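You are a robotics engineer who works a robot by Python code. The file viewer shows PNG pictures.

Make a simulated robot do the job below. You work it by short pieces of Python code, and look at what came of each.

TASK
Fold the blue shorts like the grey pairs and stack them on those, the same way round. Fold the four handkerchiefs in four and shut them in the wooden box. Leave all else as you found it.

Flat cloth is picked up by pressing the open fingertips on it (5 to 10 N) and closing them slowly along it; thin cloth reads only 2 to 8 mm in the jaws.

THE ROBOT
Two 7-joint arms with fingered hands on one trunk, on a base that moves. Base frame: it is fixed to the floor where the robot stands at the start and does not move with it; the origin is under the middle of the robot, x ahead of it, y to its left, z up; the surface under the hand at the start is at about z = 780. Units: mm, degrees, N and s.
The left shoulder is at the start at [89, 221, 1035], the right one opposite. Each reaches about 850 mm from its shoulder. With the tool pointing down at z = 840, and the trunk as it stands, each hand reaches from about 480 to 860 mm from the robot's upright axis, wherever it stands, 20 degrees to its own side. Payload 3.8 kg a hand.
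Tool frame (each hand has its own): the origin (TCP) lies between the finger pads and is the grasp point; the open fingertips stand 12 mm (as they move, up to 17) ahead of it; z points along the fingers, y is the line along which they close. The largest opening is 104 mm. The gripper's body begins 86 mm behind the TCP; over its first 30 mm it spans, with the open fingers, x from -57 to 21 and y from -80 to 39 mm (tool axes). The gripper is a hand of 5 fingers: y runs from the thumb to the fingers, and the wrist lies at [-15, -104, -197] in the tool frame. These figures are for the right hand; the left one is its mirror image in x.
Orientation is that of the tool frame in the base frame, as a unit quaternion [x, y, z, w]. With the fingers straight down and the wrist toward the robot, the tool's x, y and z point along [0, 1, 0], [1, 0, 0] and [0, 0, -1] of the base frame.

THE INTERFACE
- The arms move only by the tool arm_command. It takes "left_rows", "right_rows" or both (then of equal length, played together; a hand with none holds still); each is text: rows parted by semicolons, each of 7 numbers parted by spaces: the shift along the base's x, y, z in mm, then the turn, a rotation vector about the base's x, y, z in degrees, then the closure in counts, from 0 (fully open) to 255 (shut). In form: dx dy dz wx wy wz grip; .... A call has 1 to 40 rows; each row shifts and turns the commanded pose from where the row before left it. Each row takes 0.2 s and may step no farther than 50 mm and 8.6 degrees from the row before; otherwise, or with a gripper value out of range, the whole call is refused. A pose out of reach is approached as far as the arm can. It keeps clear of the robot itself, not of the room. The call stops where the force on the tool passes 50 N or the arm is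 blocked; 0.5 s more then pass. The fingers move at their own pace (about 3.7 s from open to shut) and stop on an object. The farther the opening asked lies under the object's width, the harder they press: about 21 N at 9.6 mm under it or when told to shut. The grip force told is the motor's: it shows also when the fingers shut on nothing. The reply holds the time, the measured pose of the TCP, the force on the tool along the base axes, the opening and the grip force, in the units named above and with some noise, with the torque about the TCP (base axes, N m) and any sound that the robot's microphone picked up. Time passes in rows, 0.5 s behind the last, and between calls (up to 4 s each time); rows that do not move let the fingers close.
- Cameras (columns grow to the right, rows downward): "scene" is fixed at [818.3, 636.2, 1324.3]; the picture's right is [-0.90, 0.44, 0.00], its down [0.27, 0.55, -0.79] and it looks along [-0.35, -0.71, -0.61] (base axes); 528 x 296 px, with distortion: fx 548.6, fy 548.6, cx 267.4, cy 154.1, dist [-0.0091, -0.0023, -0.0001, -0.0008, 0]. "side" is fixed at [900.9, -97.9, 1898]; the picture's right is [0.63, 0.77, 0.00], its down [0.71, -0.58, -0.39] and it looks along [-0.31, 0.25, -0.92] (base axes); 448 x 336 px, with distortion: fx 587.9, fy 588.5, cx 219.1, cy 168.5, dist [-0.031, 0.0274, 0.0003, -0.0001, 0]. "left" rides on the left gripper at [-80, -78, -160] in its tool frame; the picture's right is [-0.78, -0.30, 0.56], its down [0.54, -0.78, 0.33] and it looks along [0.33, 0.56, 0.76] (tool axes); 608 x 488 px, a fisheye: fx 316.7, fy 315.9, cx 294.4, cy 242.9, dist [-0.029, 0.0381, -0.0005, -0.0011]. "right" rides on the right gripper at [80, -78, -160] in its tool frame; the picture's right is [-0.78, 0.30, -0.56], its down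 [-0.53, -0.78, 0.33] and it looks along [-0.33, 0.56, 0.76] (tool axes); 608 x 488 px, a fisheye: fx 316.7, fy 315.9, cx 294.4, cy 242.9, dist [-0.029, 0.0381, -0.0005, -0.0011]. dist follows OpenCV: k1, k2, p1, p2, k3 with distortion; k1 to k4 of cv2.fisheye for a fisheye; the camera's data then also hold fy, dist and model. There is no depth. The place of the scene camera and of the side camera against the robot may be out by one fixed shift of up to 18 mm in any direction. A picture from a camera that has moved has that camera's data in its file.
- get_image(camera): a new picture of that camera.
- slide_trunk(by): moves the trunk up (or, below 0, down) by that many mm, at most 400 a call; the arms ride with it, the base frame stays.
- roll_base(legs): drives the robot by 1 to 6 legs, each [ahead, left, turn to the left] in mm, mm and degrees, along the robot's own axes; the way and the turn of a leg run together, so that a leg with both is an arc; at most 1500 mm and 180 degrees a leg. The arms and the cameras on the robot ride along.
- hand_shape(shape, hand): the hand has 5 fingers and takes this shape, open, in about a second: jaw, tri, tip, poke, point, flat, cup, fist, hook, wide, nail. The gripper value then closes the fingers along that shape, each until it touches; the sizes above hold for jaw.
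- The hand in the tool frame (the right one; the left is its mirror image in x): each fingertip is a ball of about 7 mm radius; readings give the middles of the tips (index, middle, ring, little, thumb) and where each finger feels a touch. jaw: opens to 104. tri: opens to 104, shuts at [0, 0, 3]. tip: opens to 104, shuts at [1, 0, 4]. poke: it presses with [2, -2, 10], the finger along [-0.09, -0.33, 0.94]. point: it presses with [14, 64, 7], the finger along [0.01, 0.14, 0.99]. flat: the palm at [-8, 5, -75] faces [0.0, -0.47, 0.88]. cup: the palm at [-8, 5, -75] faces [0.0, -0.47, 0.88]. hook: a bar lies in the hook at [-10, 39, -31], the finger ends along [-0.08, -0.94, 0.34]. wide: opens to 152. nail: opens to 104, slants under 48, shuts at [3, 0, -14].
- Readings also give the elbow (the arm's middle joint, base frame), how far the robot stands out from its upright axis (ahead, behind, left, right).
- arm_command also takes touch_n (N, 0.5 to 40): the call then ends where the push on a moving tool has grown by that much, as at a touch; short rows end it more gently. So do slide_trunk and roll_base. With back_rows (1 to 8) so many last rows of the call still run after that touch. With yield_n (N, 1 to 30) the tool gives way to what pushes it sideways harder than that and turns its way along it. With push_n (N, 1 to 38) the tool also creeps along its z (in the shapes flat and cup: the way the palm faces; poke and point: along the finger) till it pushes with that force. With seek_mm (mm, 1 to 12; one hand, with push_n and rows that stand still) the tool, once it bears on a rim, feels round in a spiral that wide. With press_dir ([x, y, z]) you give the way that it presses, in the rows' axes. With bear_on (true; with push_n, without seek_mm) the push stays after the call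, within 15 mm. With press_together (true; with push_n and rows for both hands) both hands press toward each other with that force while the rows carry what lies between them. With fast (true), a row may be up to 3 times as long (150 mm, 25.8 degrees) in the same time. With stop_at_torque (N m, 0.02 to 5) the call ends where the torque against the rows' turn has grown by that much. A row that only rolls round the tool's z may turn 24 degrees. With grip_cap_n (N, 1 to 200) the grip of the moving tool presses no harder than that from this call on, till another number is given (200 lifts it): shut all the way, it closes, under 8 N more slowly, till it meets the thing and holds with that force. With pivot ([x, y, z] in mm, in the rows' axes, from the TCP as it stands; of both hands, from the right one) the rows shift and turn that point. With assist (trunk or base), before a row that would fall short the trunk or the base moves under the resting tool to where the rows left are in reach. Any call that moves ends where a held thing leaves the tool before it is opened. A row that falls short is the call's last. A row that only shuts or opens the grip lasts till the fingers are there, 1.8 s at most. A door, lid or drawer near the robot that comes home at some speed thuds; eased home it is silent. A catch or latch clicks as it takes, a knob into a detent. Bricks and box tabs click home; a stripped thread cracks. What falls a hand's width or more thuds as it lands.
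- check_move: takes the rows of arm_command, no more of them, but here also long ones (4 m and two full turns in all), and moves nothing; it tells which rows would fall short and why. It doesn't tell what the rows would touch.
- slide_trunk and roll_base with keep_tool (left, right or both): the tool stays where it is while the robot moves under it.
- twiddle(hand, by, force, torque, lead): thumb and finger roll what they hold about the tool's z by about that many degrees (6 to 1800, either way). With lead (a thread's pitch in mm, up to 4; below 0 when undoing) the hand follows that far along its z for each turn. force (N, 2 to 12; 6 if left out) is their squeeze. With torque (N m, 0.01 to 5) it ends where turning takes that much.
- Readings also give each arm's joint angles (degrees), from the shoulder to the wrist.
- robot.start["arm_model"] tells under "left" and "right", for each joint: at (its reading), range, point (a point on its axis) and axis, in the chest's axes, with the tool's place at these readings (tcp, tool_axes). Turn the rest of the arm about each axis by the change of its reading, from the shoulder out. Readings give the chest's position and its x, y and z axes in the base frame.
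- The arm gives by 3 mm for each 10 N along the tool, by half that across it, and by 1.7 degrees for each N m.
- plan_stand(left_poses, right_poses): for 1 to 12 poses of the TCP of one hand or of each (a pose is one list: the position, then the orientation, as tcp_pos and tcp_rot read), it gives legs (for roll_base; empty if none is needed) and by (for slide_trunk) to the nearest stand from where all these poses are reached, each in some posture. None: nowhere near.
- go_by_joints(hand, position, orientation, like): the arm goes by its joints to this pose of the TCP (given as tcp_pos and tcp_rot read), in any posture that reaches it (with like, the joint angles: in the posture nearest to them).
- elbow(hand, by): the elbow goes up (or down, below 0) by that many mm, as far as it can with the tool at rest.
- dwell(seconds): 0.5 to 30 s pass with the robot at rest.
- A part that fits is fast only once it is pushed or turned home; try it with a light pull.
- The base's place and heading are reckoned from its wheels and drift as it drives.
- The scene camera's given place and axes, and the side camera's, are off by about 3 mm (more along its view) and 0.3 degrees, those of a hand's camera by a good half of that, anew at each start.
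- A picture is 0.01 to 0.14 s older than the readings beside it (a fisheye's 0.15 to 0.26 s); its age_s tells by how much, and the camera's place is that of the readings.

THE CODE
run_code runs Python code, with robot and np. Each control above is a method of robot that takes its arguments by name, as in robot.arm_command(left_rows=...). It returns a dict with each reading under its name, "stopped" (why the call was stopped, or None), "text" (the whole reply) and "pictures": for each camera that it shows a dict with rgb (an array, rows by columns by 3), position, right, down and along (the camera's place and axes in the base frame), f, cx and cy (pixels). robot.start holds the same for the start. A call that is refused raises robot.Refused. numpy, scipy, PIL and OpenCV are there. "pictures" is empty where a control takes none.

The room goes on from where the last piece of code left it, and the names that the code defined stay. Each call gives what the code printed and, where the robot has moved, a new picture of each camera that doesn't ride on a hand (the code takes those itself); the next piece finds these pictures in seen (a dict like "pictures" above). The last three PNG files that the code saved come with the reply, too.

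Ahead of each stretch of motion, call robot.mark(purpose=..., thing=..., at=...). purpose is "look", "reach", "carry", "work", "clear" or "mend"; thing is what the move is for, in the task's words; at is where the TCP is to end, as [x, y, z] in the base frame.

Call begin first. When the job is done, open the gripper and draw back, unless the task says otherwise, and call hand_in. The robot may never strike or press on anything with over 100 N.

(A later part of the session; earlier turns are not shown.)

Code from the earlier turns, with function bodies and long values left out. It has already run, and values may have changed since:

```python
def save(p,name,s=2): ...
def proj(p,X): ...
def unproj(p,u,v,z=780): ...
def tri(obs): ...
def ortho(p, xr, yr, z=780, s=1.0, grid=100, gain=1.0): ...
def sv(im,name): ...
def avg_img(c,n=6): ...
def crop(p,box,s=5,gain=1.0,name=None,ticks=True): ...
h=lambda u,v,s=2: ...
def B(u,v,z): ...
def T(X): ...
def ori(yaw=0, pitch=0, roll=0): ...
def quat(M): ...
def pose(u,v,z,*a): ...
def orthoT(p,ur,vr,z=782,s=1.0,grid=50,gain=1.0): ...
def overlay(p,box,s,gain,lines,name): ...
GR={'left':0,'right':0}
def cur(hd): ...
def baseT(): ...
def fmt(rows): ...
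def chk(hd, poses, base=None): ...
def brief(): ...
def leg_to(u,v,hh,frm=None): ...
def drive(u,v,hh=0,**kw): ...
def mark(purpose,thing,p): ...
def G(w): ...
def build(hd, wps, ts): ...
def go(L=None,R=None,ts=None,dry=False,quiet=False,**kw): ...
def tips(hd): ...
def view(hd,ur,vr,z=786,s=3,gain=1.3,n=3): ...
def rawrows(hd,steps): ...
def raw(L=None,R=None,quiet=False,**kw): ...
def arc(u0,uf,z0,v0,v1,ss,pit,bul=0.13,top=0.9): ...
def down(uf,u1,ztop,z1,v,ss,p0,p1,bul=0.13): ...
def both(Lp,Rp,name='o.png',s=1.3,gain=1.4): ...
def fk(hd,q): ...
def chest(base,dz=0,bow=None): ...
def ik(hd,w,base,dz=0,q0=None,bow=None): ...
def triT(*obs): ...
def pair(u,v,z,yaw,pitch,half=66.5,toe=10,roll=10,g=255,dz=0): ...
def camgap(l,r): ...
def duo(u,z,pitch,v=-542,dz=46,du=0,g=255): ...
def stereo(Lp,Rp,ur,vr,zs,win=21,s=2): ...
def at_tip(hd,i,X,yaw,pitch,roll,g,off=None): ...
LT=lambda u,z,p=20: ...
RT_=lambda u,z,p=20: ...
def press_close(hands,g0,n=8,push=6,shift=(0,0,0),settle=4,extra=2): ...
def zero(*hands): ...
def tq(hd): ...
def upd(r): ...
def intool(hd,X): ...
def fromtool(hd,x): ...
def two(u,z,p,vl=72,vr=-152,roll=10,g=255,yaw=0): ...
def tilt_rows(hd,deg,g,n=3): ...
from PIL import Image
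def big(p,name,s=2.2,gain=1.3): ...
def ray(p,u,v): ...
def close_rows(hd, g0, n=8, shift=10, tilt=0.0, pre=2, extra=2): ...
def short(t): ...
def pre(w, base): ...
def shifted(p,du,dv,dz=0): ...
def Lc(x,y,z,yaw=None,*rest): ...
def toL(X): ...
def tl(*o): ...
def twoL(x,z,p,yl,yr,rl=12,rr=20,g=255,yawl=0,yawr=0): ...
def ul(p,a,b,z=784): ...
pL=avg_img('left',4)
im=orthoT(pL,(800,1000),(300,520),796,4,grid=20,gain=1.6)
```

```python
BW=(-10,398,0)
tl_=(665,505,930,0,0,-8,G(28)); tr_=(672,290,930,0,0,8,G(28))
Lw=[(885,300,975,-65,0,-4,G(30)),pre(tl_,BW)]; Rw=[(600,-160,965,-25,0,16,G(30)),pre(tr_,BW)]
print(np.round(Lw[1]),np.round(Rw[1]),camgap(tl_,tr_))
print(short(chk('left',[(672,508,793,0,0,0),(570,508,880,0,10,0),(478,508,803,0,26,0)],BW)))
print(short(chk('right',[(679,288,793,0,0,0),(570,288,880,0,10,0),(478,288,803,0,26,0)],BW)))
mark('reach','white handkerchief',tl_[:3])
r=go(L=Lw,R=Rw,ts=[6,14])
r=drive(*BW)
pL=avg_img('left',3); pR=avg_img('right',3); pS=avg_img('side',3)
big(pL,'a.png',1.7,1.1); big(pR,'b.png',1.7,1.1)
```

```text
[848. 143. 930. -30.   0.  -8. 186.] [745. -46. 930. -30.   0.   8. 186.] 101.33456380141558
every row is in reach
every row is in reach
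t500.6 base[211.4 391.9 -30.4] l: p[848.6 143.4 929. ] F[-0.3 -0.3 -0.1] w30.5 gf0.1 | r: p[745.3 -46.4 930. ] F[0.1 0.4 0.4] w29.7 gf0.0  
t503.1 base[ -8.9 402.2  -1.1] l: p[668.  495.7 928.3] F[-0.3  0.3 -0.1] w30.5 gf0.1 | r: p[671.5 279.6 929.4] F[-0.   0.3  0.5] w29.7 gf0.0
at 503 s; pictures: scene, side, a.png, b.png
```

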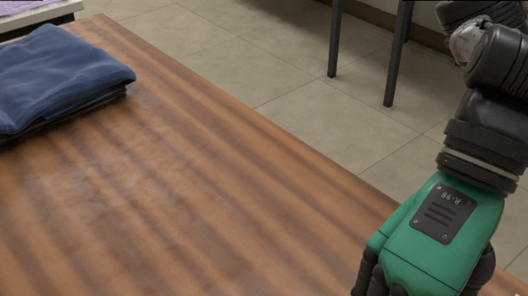

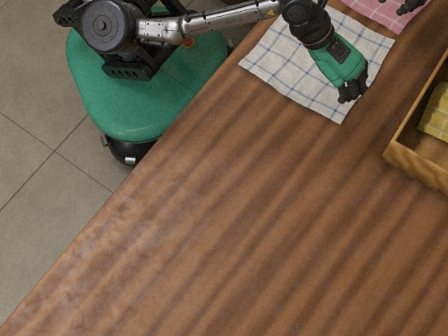

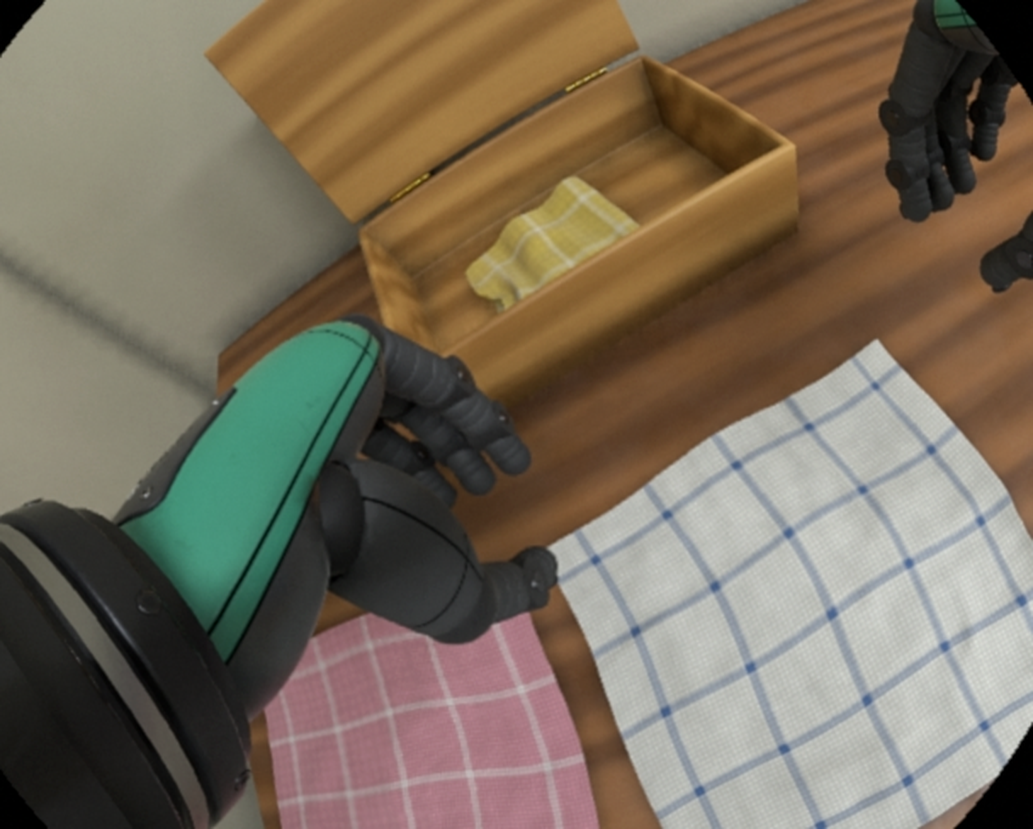

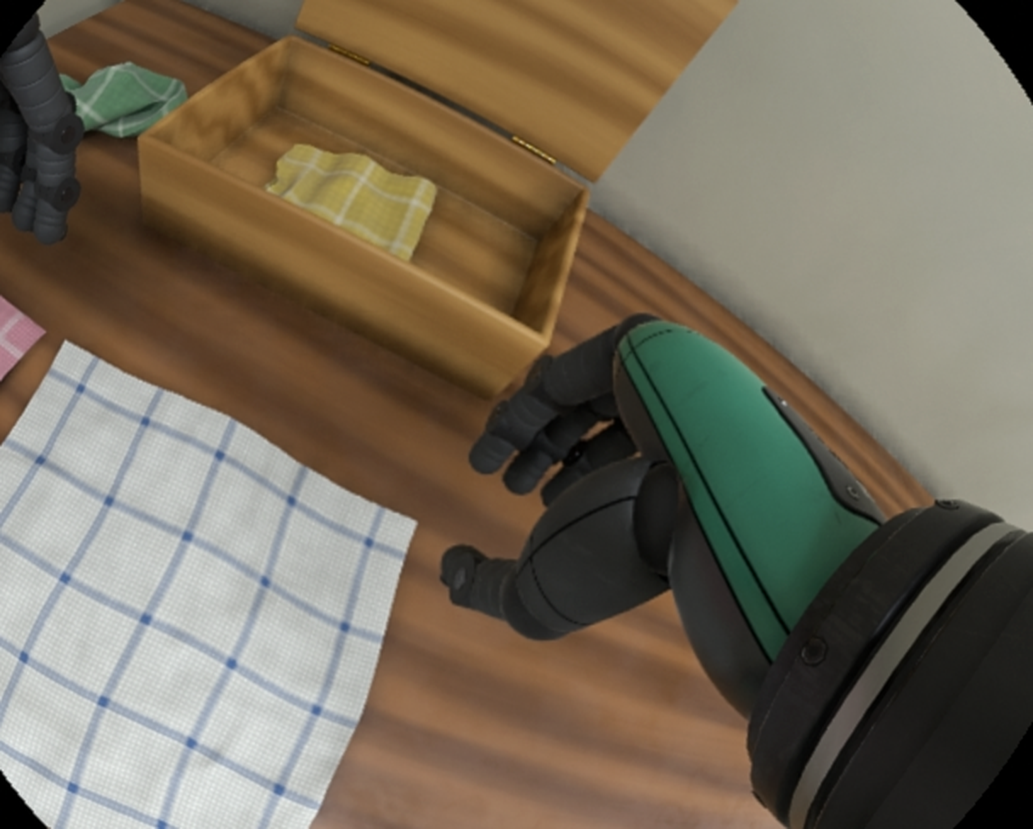

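```python
k7=1.7
def t2(a,b): 
    X,e=triT((pL,a[0]/k7,a[1]/k7),(pR,b[0]/k7,b[1]/k7)); return X.round(1),np.round(e,1)
print('box nr',t2((795,146),(548,342)),'fr',t2((643,55),(589,188)),'fl',t2((360,232),(289,36)),'nr bottom',t2((798,228),(489,398)))
print('floor fr',t2((660,124),(537,238)),'floor fl',t2((412,276),(277,106)))
print('white fr',t2((877,340),(417,521)),'fl',t2((548,545),(67,340)))
print('L: fl',T(unproj(pL,548/k7,545/k7,782)).round(1),'fr',T(unproj(pL,877/k7,340/k7,782)).round(1))
print('R: fl',T(unproj(pR,67/k7,340/k7,784)).round(1),'fr',T(unproj(pR,417/k7,521/k7,784)).round(1))
a=orthoT(pL,(400,740),(230,570),782,2.5,grid=20,gain=1.1); b=orthoT(pR,(400,740),(230,570),784,2.5,grid=20,gain=1.1)
Image.fromarray(np.hstack([a,b])).save('a.png')
c=orthoT(pS,(400,740),(250,590),783,2.5,grid=20,gain=1.2); Image.fromarray(c).save('b.png')
```

```text
box nr (array([816.8, 256.6, 866.3]), array([3.3, 3.3])) fr (array([998.6, 264.4, 869.6]), array([3.1, 3.1])) fl (array([986.7, 555.8, 869.8]), array([1.5, 1.5])) nr bottom (array([815.2, 258.6, 788. ]), array([2.3, 2.3]))
floor fr (array([991.9, 273.5, 797.8]), array([3., 3.])) floor fl (array([981.8, 548.4, 799.5]), array([0.8, 0.8]))
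white fr (array([708.9, 272.8, 783.7]), array([1.8, 1.8])) fl (array([693. , 521.3, 806.1]), array([0.5, 0.5]))
L: fl [701.1 527.8 782. ] fr [707.6 272.2 782. ]
R: fl [700.8 535.3 784. ] fr [710.6 272.8 784. ]
at 503 s; pictures: a.png, b.png
```

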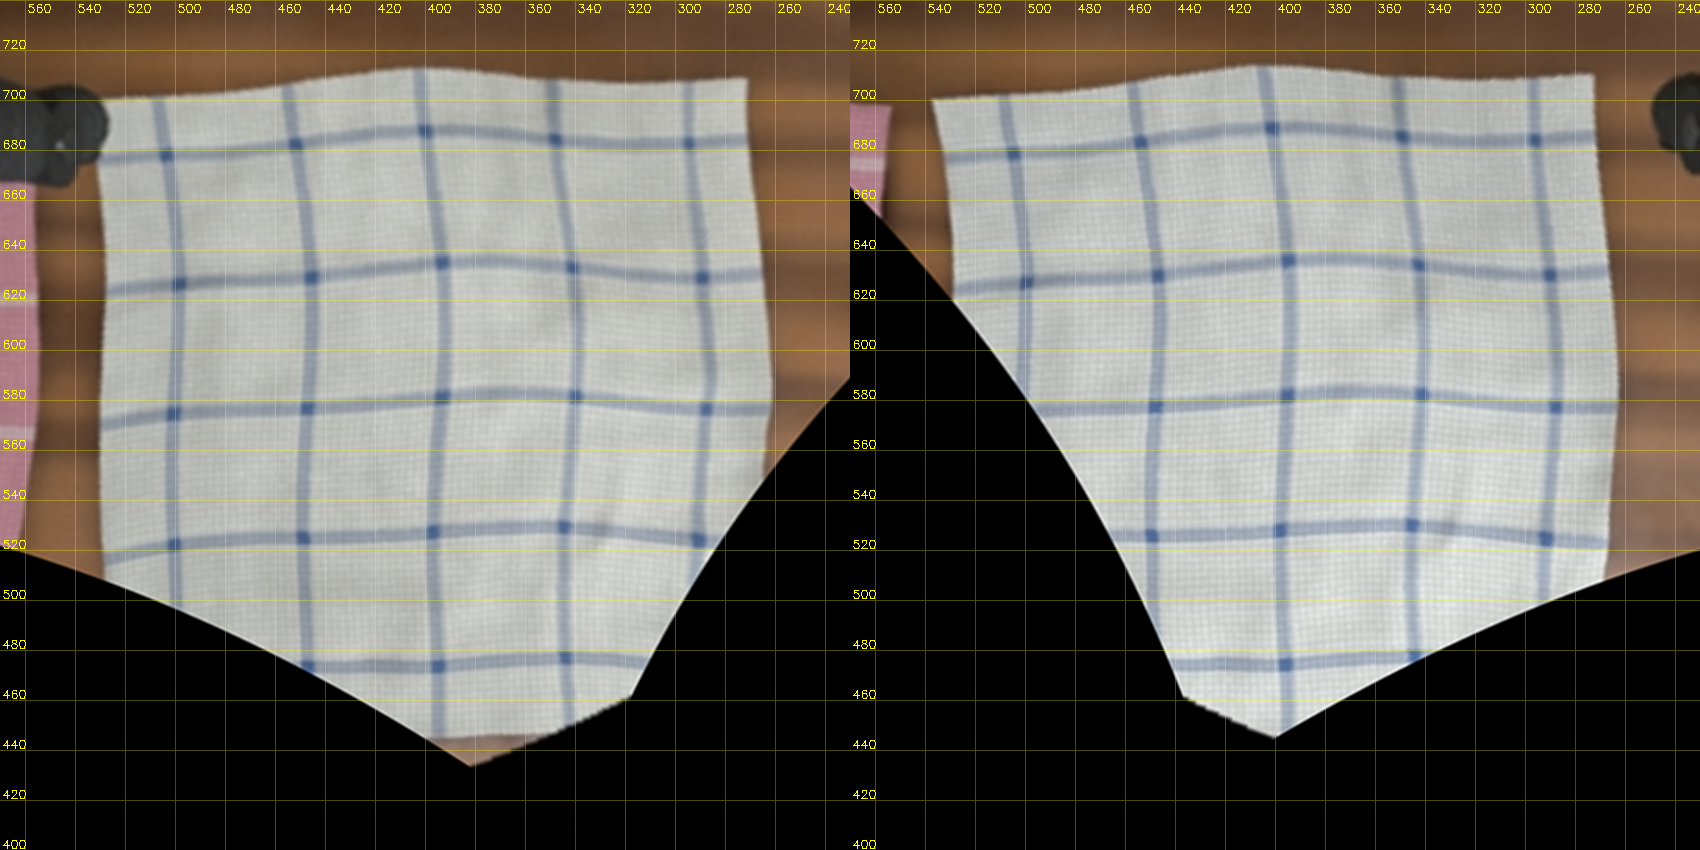

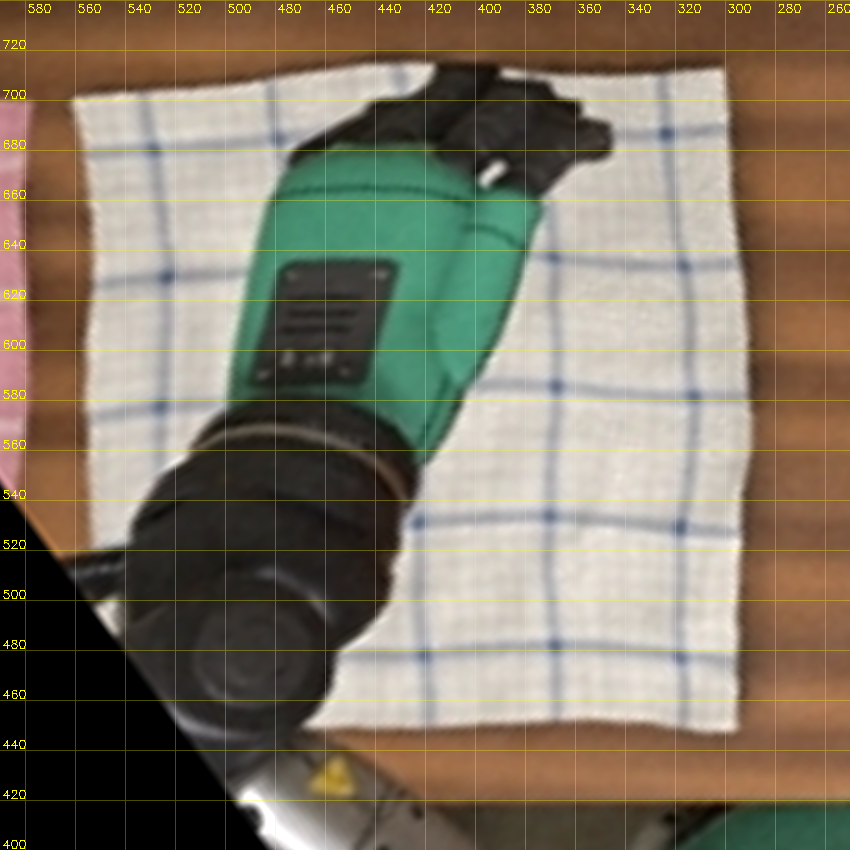

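```python
g=G(24)
Lw=[(675,512,850,-5,0,-3,g),(676,513,797,-5,0,-2,g)]; Rw=[(683,291,850,5,0,3,g),(684,292.5,799,5,0,2,g)]
print(camgap(Lw[1],Rw[1]))
mark('reach','white handkerchief',Lw[1][:3])
r=go(L=Lw,R=Rw,ts=[5,10])
zero('left','right')
r=raw(L=[(0,0,0,g)]*5,R=[(0,0,0,g)]*5,push_n=8,press_dir=[0,0,-1]); print(tq('left')); print(tq('right'))
pL,a=view('left',(620,730),(460,570),z=783,s=6,gain=1.1); pR,b=view('right',(620,730),(240,350),z=785,s=6,gain=1.1)
Image.fromarray(np.hstack([a,b])).save('a.png'); print(tips('left'),tips('right'))
```

```text
86.32235807447238
t505.8 base[ -8.9 402.2  -1.1] l: p[675.4 512.8 798.1] F[-0.  -0.1  0.1] w24.6 gf0.1 | r: p[684.  292.6 799.7] F[-0.2  0.5  0.4] w22.7 gf0.0  
t507.3 base[ -8.9 402.2  -1.1] l: p[674.9 513.  793.7] F[-0.2  0.8  8. ] w24.3 gf0.1 | r: p[683.8 292.8 795.7] F[ 0.3 -0.3  7.2] w25.9 gf4.8  
Fz=-7.9 Fy=-0.2 bears at y=-6 x=0 touch=None
Fz=-6.8 Fy=0.5 bears at y=8 x=-5 touch=None
[[693.3 506.1 789.9]
 [693.3 522.2 789.5]
 [696.8 539.1 792.8]
 [700.6 554.2 804.1]
 [654.4 514.2 790.3]] [[700.9 300.5 792.7]
 [702.2 283.7 792.6]
 [703.9 266.8 794.8]
 [707.2 251.5 806.2]
 [663.1 290.7 793.7]]
at 508 s; pictures: scene, side, a.png
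```

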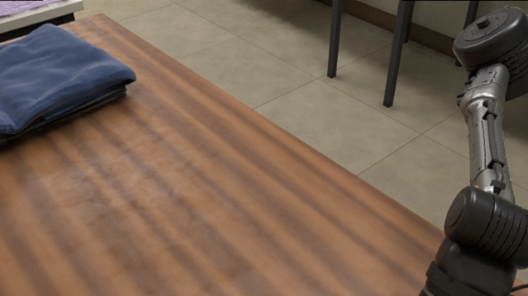

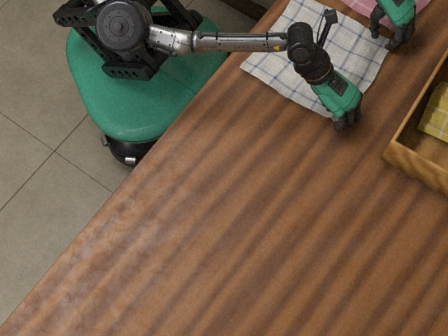

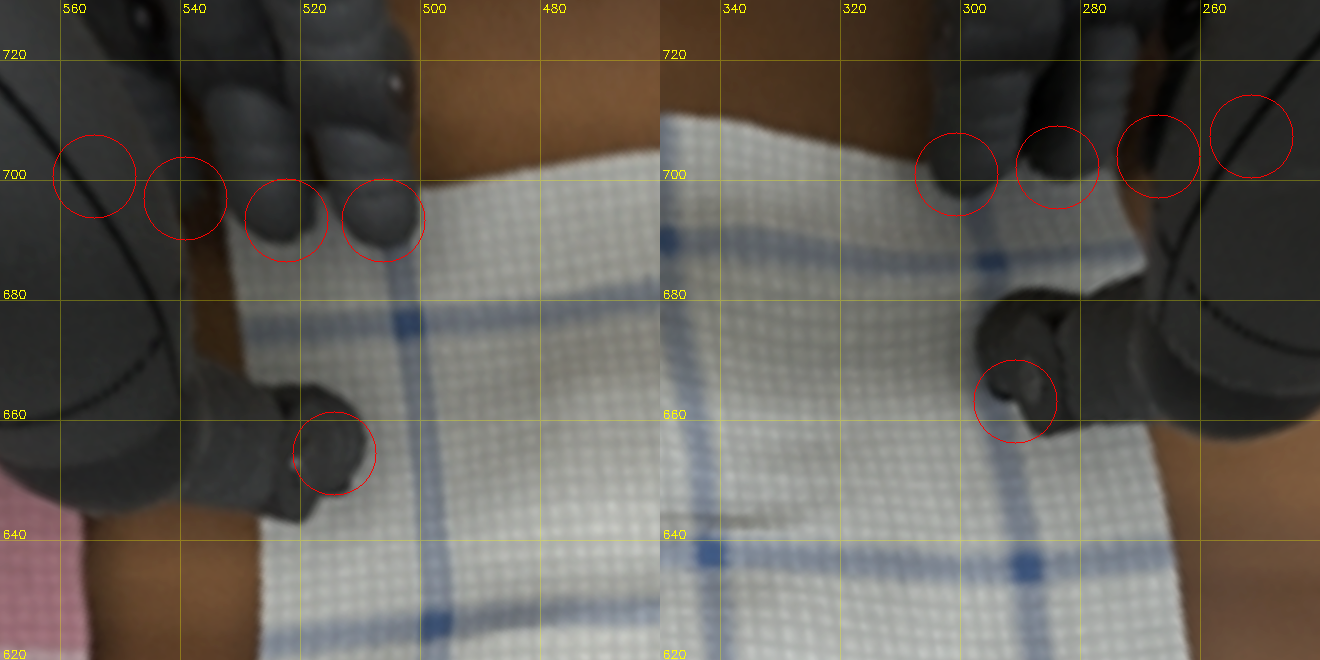

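```python
rl=close_rows('left',g,n=6,shift=11,tilt=0,pre=0); rr=close_rows('right',g,n=6,shift=8,tilt=0,pre=0)
r=upd(robot.arm_command(left_rows=fmt(rl),right_rows=fmt(rr),push_n=8,press_dir=[0,0,-1])); GR['left']=GR['right']=255; brief()
mark('work','white handkerchief',(484,517,803))
r=go(L=[(650,513,838,-4,3,-4,255)],R=[(658,293,840,4,3,4,255)],ts=[4])
pL=avg_img('left',2); pR=avg_img('right',2)
crop(pL,(230,170,530,430),s=3,gain=1.0,name='a.png'); crop(pR,(70,170,370,430),s=3,gain=1.0,name='b.png')
```

```text
t509.9 base[ -8.9 402.1  -1.1] l: p[664.8 510.5 792.5] F[1.9 0.3 9.2] w7.8 gf21.5 | r: p[676.7 289.9 795.6] F[ 0.5 -1.   8.8] w3.0 gf20.7  
t511.9 base[ -8.9 402.2  -1.1] l: p[649.3 513.2 831.7] F[-0.  -0.5 -0.5] w4.6 gf21.2 | r: p[658.1 293.5 833.4] F[-0.1  0.8  0.4] w0.5 gf21.2
at 512 s; pictures: scene, side, a.png, b.png
```

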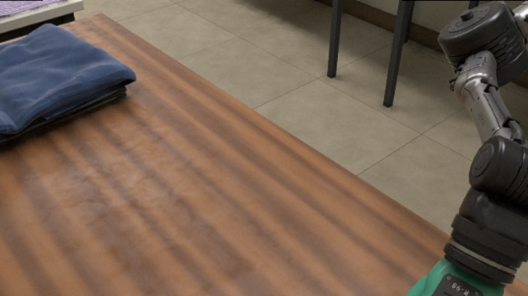

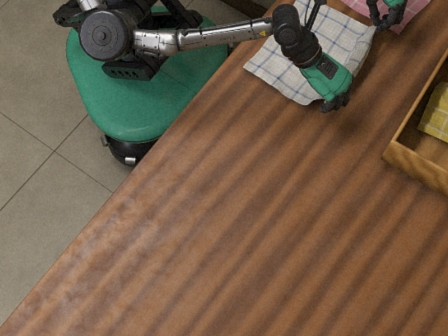

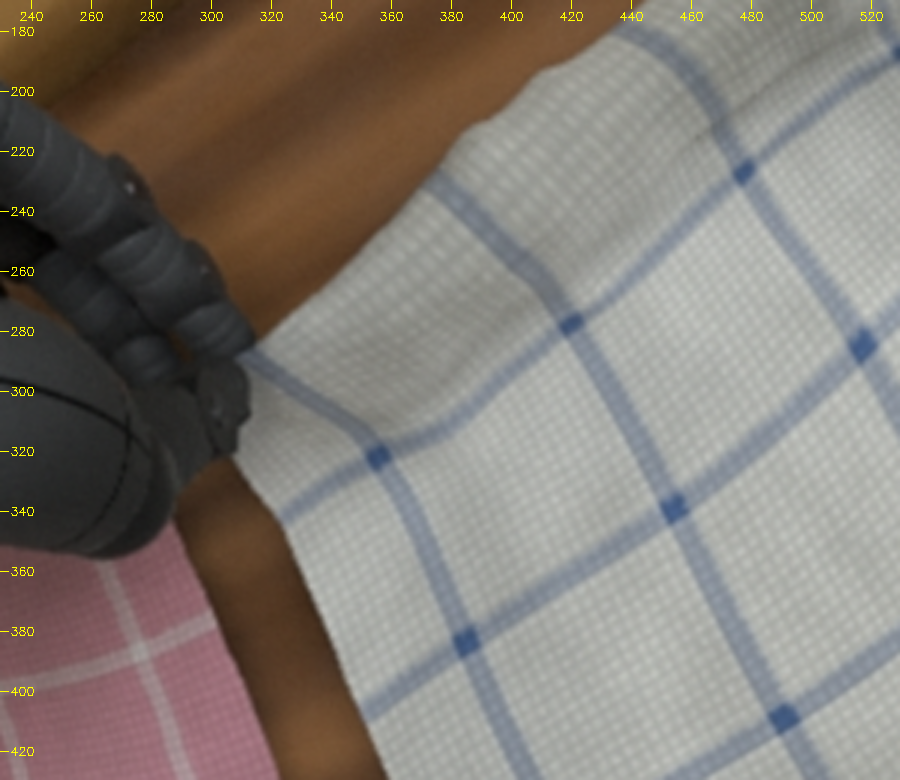

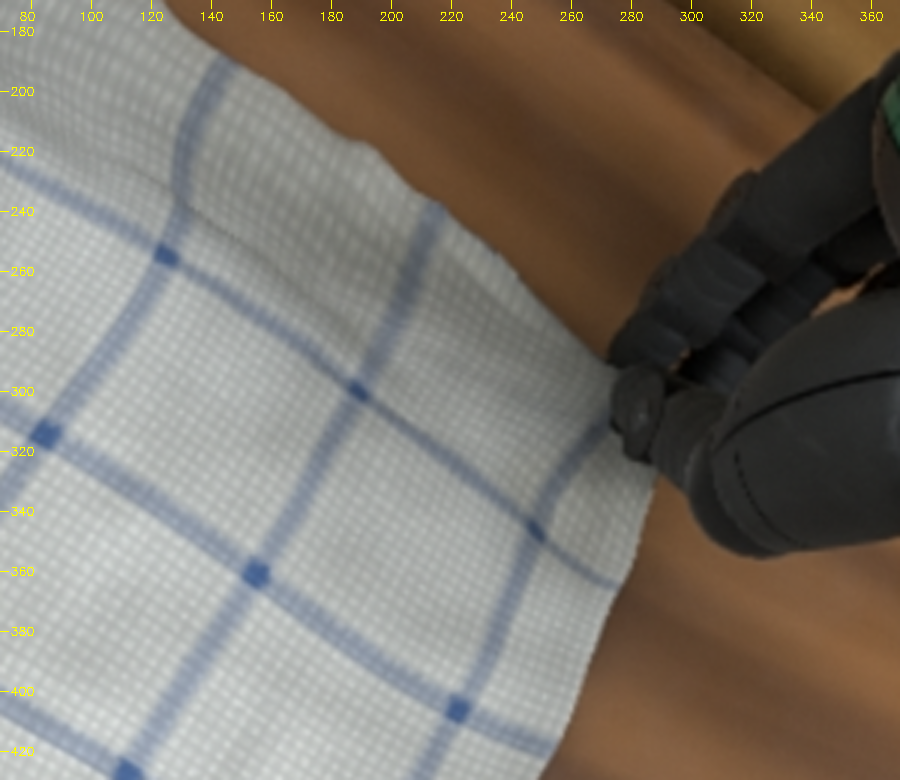

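```python
r=go(L=[(618,514,868,-3,8,-5,255),(578,515,880,-3,12,-5,255),(545,516,872,-3,16,-5,255)],R=[(625,294,869,3,8,5,255),(585,295,881,3,12,5,255),(552,296,873,3,16,5,255)],ts=[3,6,9])
pL=avg_img('left',2); pR=avg_img('right',2); pS=avg_img('side',3)
a=orthoT(pL,(400,660),(230,570),782,2.5,grid=20,gain=1.1); b=orthoT(pR,(400,660),(230,570),784,2.5,grid=20,gain=1.1)
Image.fromarray(np.hstack([a,b])).save('a.png')
crop(pL,(230,170,608,488),s=2.5,gain=1.0,name='b.png')
```

```text
t514.1 base[ -8.9 402.2  -1.1] l: p[544.3 515.3 872. ] F[-0.2 -0.4 -0.2] w4.6 gf21.1 | r: p[551.  295.5 873.5] F[0.  0.8 0.3] w0.5 gf20.3
at 514 s; pictures: scene, side, a.png, b.png
```

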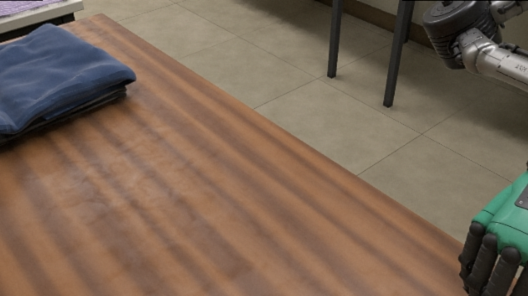

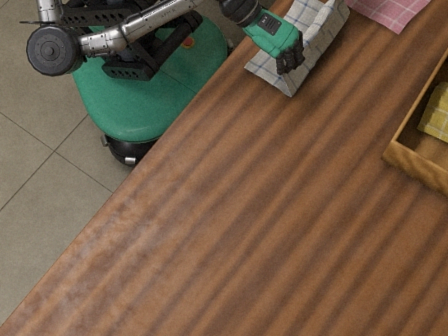

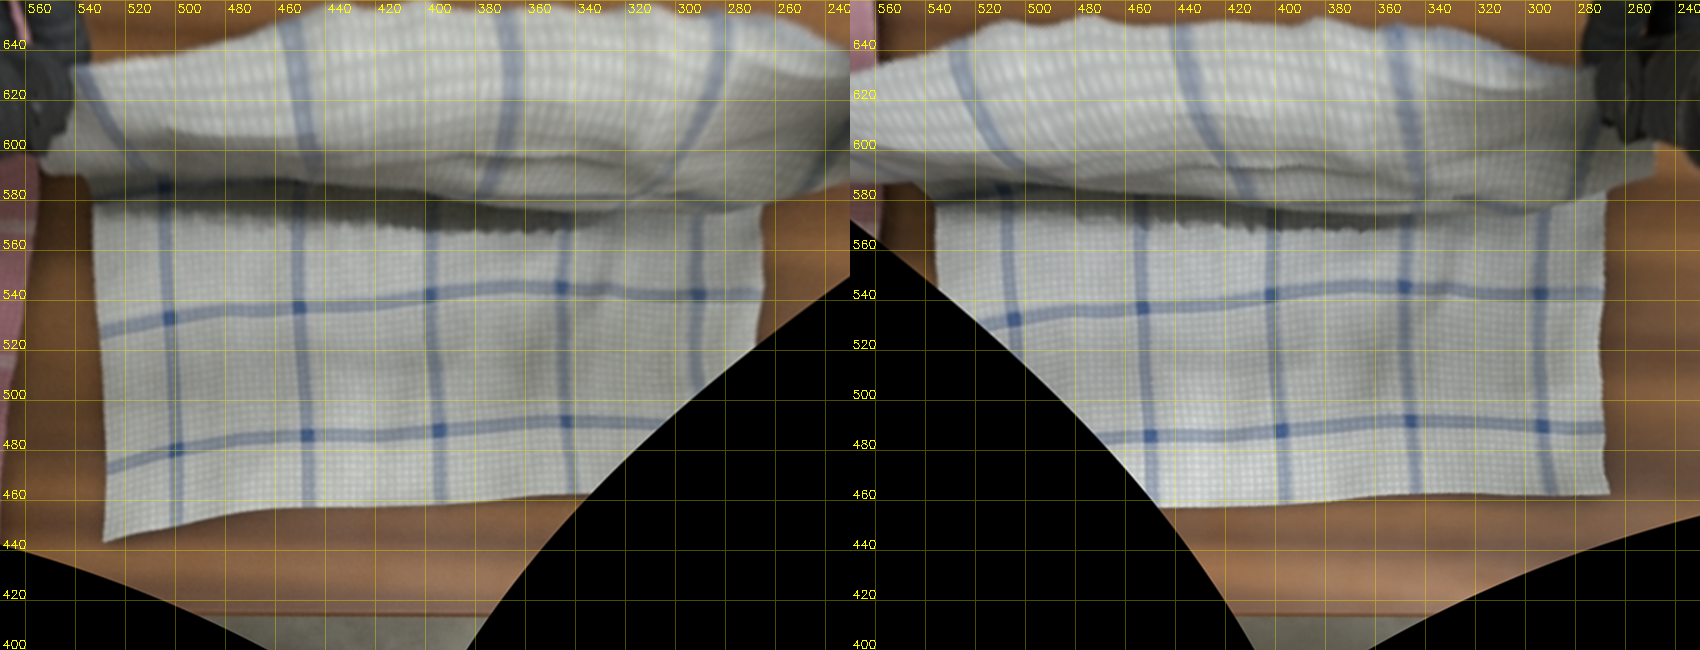

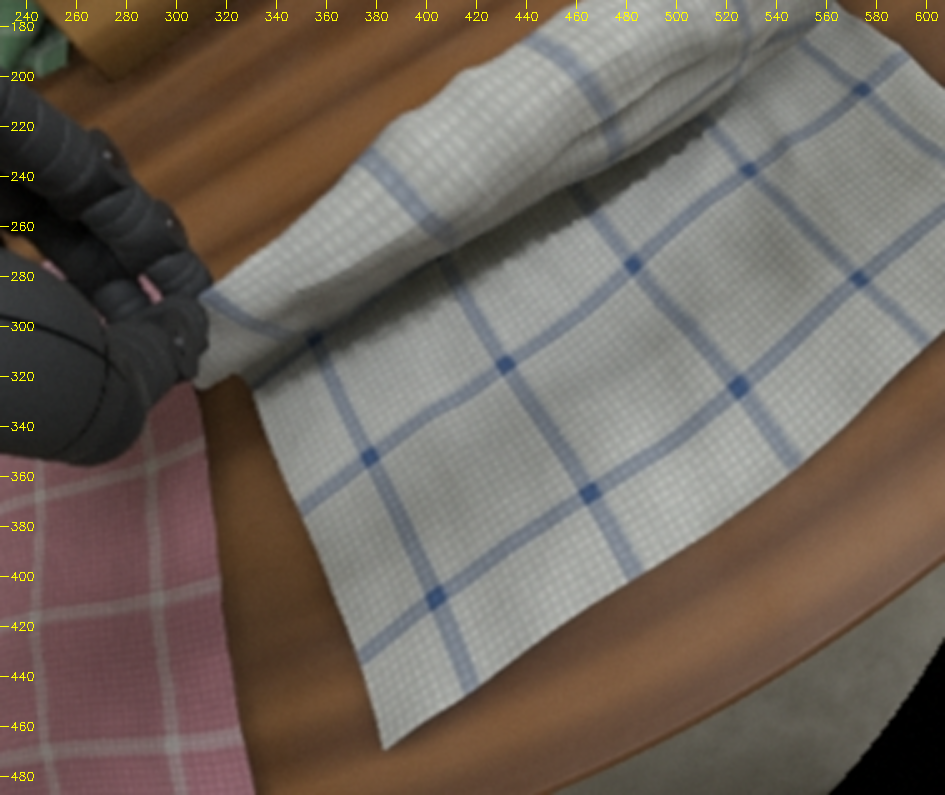

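```python
r=go(L=[(510,517,840,-3,22,-4,255),(493,517,804,-3,26,-3,255)],R=[(520,296,842,3,22,4,255),(505,296,807,3,26,3,255)],ts=[3,7])
pL=avg_img('left',2); pR=avg_img('right',2)
crop(pL,(230,130,530,400),s=3,gain=1.0,name='a.png'); crop(pR,(70,130,370,400),s=3,gain=1.0,name='b.png')
```

```text
t516.8 base[ -8.9 402.2  -1.1] l: p[494.  517.  804.4] F[-0.1 -0.9 -0.7] w4.6 gf20.3 | r: p[505.  296.8 806.5] F[-0.1  1.5  0.6] w0.5 gf20.7
at 517 s; pictures: scene, side, a.png, b.png
```

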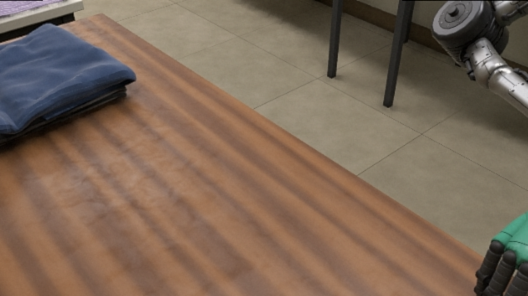

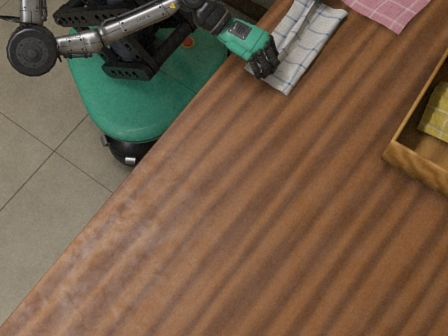

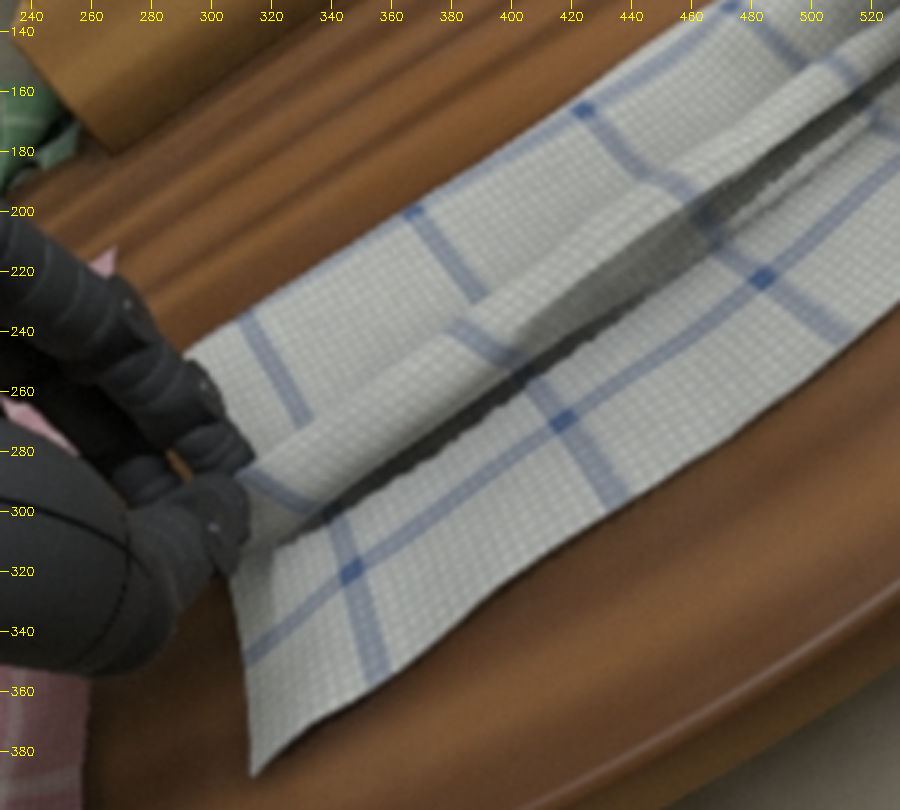

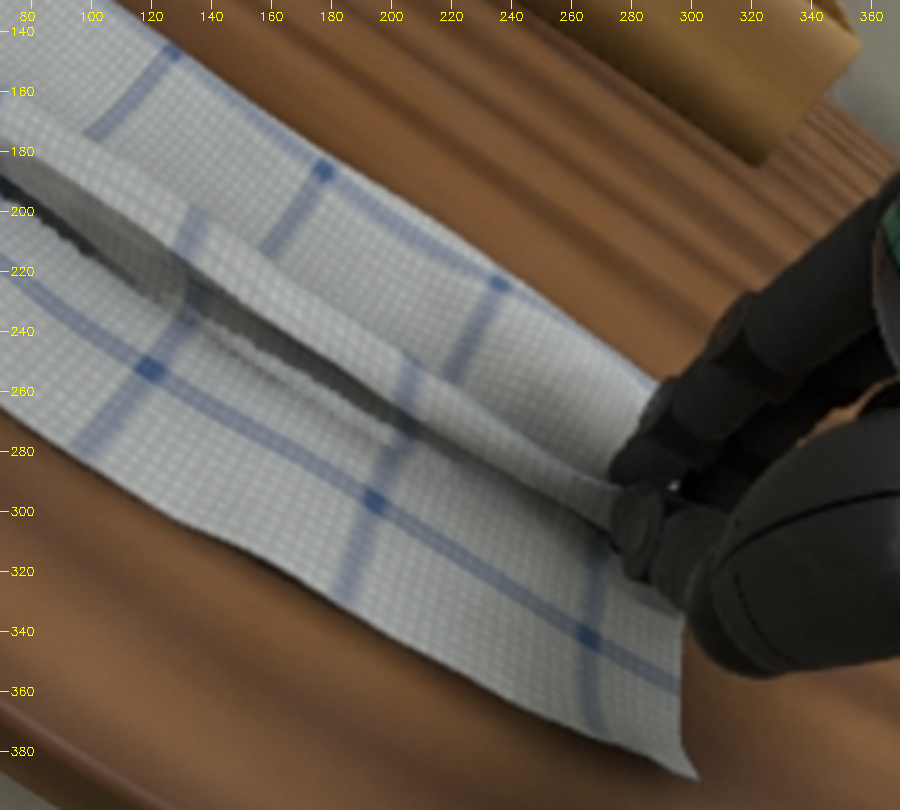

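```python
mark('clear','white handkerchief',(470,517,850))
Lw=[(488,517,806,-3,24,-3,G(12)),(470,517,806,-3,14,-3,G(18)),(458,517,807,-3,8,-3,G(18)),(470,517,850,-3,5,-4,G(24))]
Rw=[(500,296,808,3,24,3,G(12)),(484,296,808,3,14,3,G(18)),(474,296,809,3,8,3,G(18)),(484,294,852,3,5,4,G(24))]
r=go(L=Lw,R=Rw,ts=[3,6,9,13])
pL=avg_img('left',2); pR=avg_img('right',2)
crop(pL,(230,100,608,420),s=2.5,gain=1.0,name='a.png'); crop(pR,(0,100,378,420),s=2.5,gain=1.0,name='b.png')
```

```text
t519.9 base[ -8.9 402.2  -1.1] l: p[469.5 517.7 850.3] F[ 0.2 -0.6  0. ] w22.7 gf0.1 | r: p[484.7 293.6 852.3] F[0.1 0.5 0.4] w25.7 gf0.0
at 520 s; pictures: scene, side, a.png, b.png
```

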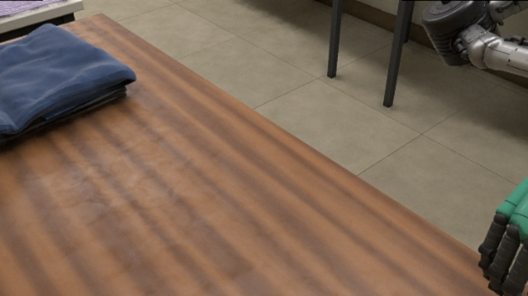

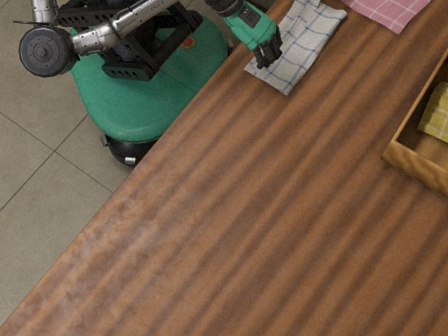

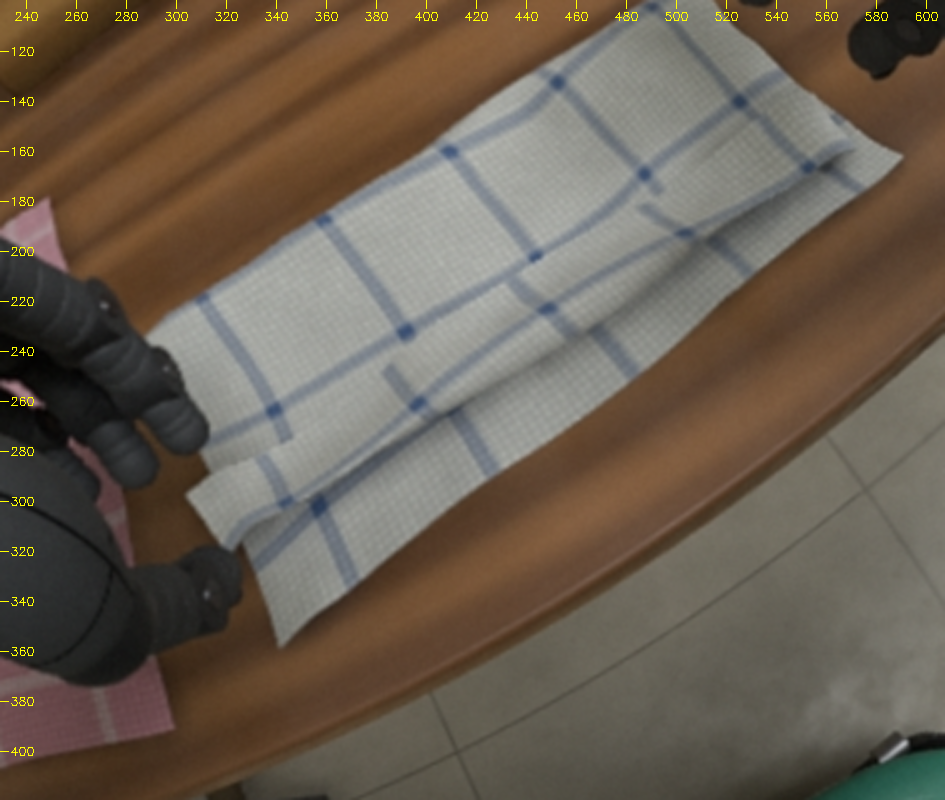

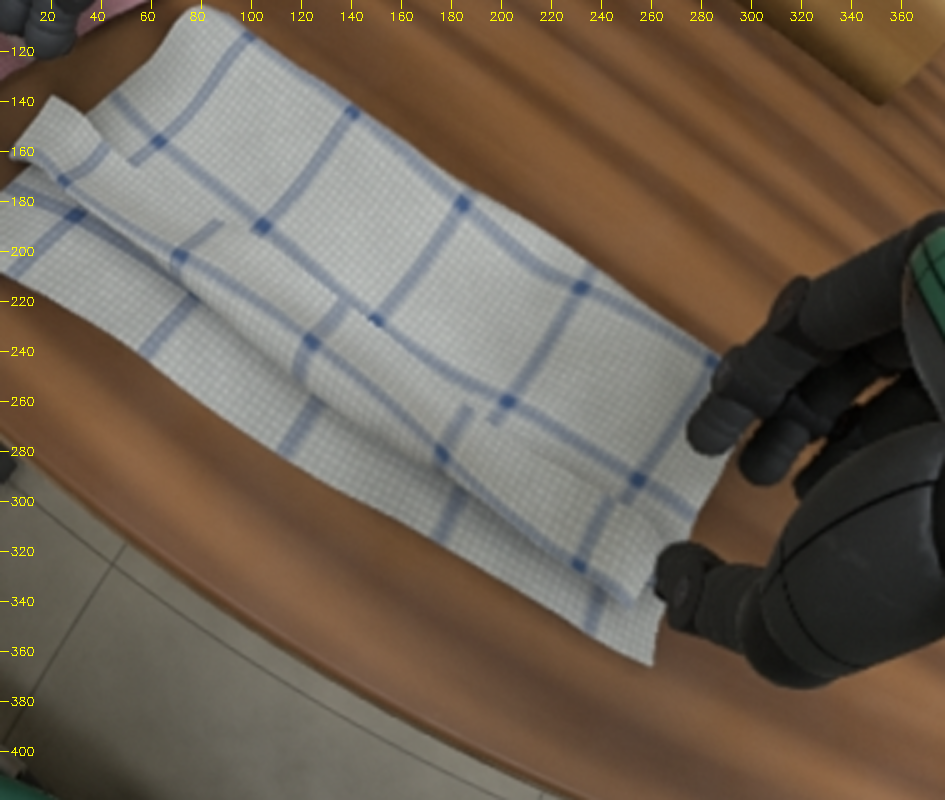

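```python
for nm,a,b in [('hem x2',(397,261),(72,202)),('hem x3',(449,222),(124,236)),('hem x4',(504,193),(177,281)),('hem x5',(553,166),(231,325)),('hem x1',(344,300),(25,172)),
               ('edge3',(434,212),(137,218)),('edge4',(487,181),(187,262)),('edge2',(384,246),(87,188)),
               ('top x2',(392,232),(105,190)),('top x4',(487,169),(203,260)),('top x5',(525,140),(255,291)),('bot x1',(357,301),(30,186)),('bot edge3',(484,249),(114,281)),('fold3',(409,160),(185,181))]:
    X,e=triT((pL,*a),(pR,*b)); print(nm,X.round(1),np.round(e[0],1))
a=orthoT(pL,(420,620),(230,570),785,2.5,grid=20,gain=1.1); b=orthoT(pR,(420,620),(230,570),788,2.5,grid=20,gain=1.1)
Image.fromarray(np.vstack([a,b])).save('a.png')
```

```text
hem x2 [484.6 456.1 799.6] 0.5
hem x3 [487.5 406.9 799.5] 0.5
hem x4 [482.8 355.9 795.8] 1.0
hem x5 [476.1 305.  794.3] 0.9
hem x1 [479.7 505.  800.3] 0.3
edge3 [509.3 409.5 790.6] 1.9
edge4 [503.1 357.  790.9] 0.9
edge2 [505.7 458.7 792.5] 0.1
top x2 [515.4 447.1 788.8] 0.5
top x4 [514.8 346.9 786.8] 0.7
top x5 [517.4 296.3 785. ] 0.9
bot x1 [477.6 498.2 790.9] 0.0
bot edge3 [458.8 395.4 787. ] 0.7
fold3 [562.9 397.2 797.4] 0.7
at 520 s; pictures: a.png
```

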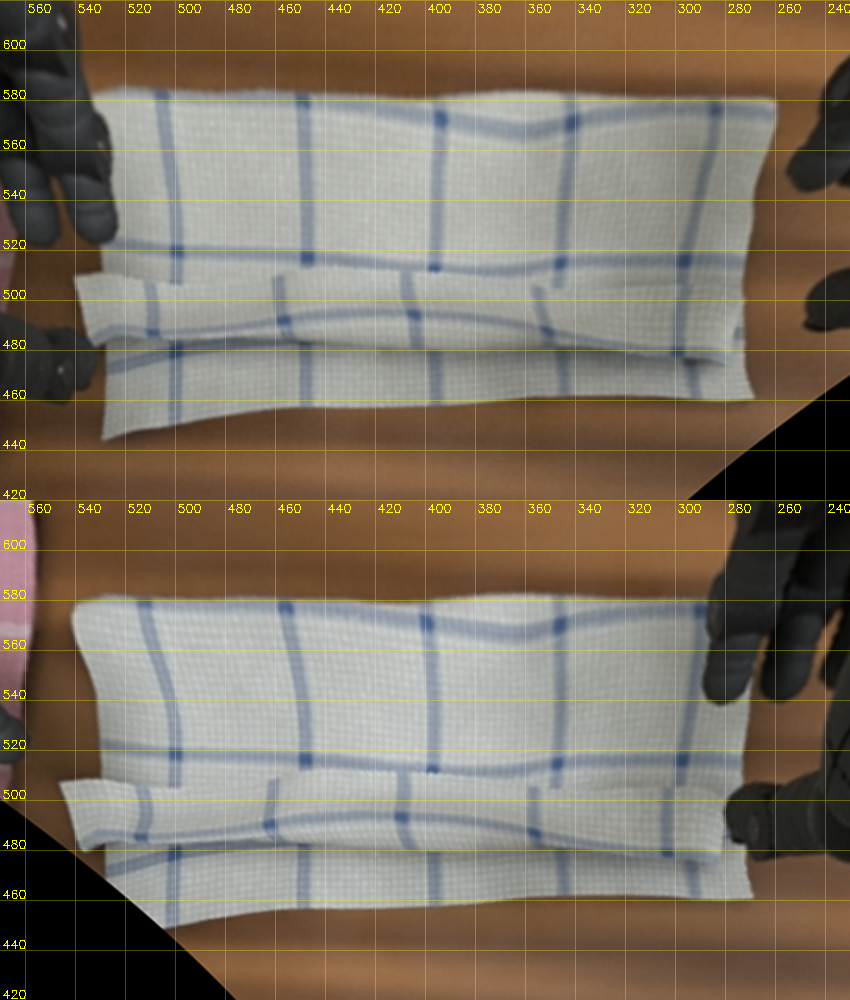

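```python
g=G(24)
Lw=[(496,492,830,-12,-15,-2,g),(494,490,803.5,-12,-15,-2,g),(452,490,803.5,-12,-15,-2,g),(452,492,845,-10,-10,-3,g)]
Rw=[(496,310,833,12,-15,2,g),(494,312,806.5,12,-15,2,g),(452,312,806.5,12,-15,2,g),(452,308,848,10,-10,3,g)]
print([round(camgap(a,b)) for a,b in zip(Lw,Rw)])
mark('mend','white handkerchief',Lw[2][:3])
r=go(L=Lw,R=Rw,ts=[4,7,14,17])
pL=avg_img('left',2); pR=avg_img('right',2)
a=orthoT(pL,(420,620),(230,570),785,2.5,grid=20,gain=1.1); b=orthoT(pR,(420,620),(230,570),788,2.5,grid=20,gain=1.1)
Image.fromarray(np.vstack([a,b])).save('a.png'); crop(pL,(230,100,608,420),s=2.5,gain=1.0,name='b.png')
```

```text
[50, 46, 46, 60]
t524.1 base[ -8.9 402.2  -1.1] l: p[452.1 491.5 844.7] F[ 0.3 -0.7  0. ] w22.7 gf0.1 | r: p[452.1 308.  847.7] F[-0.   0.3  0.2] w25.7 gf0.2
at 524 s; pictures: scene, side, a.png, b.png
```

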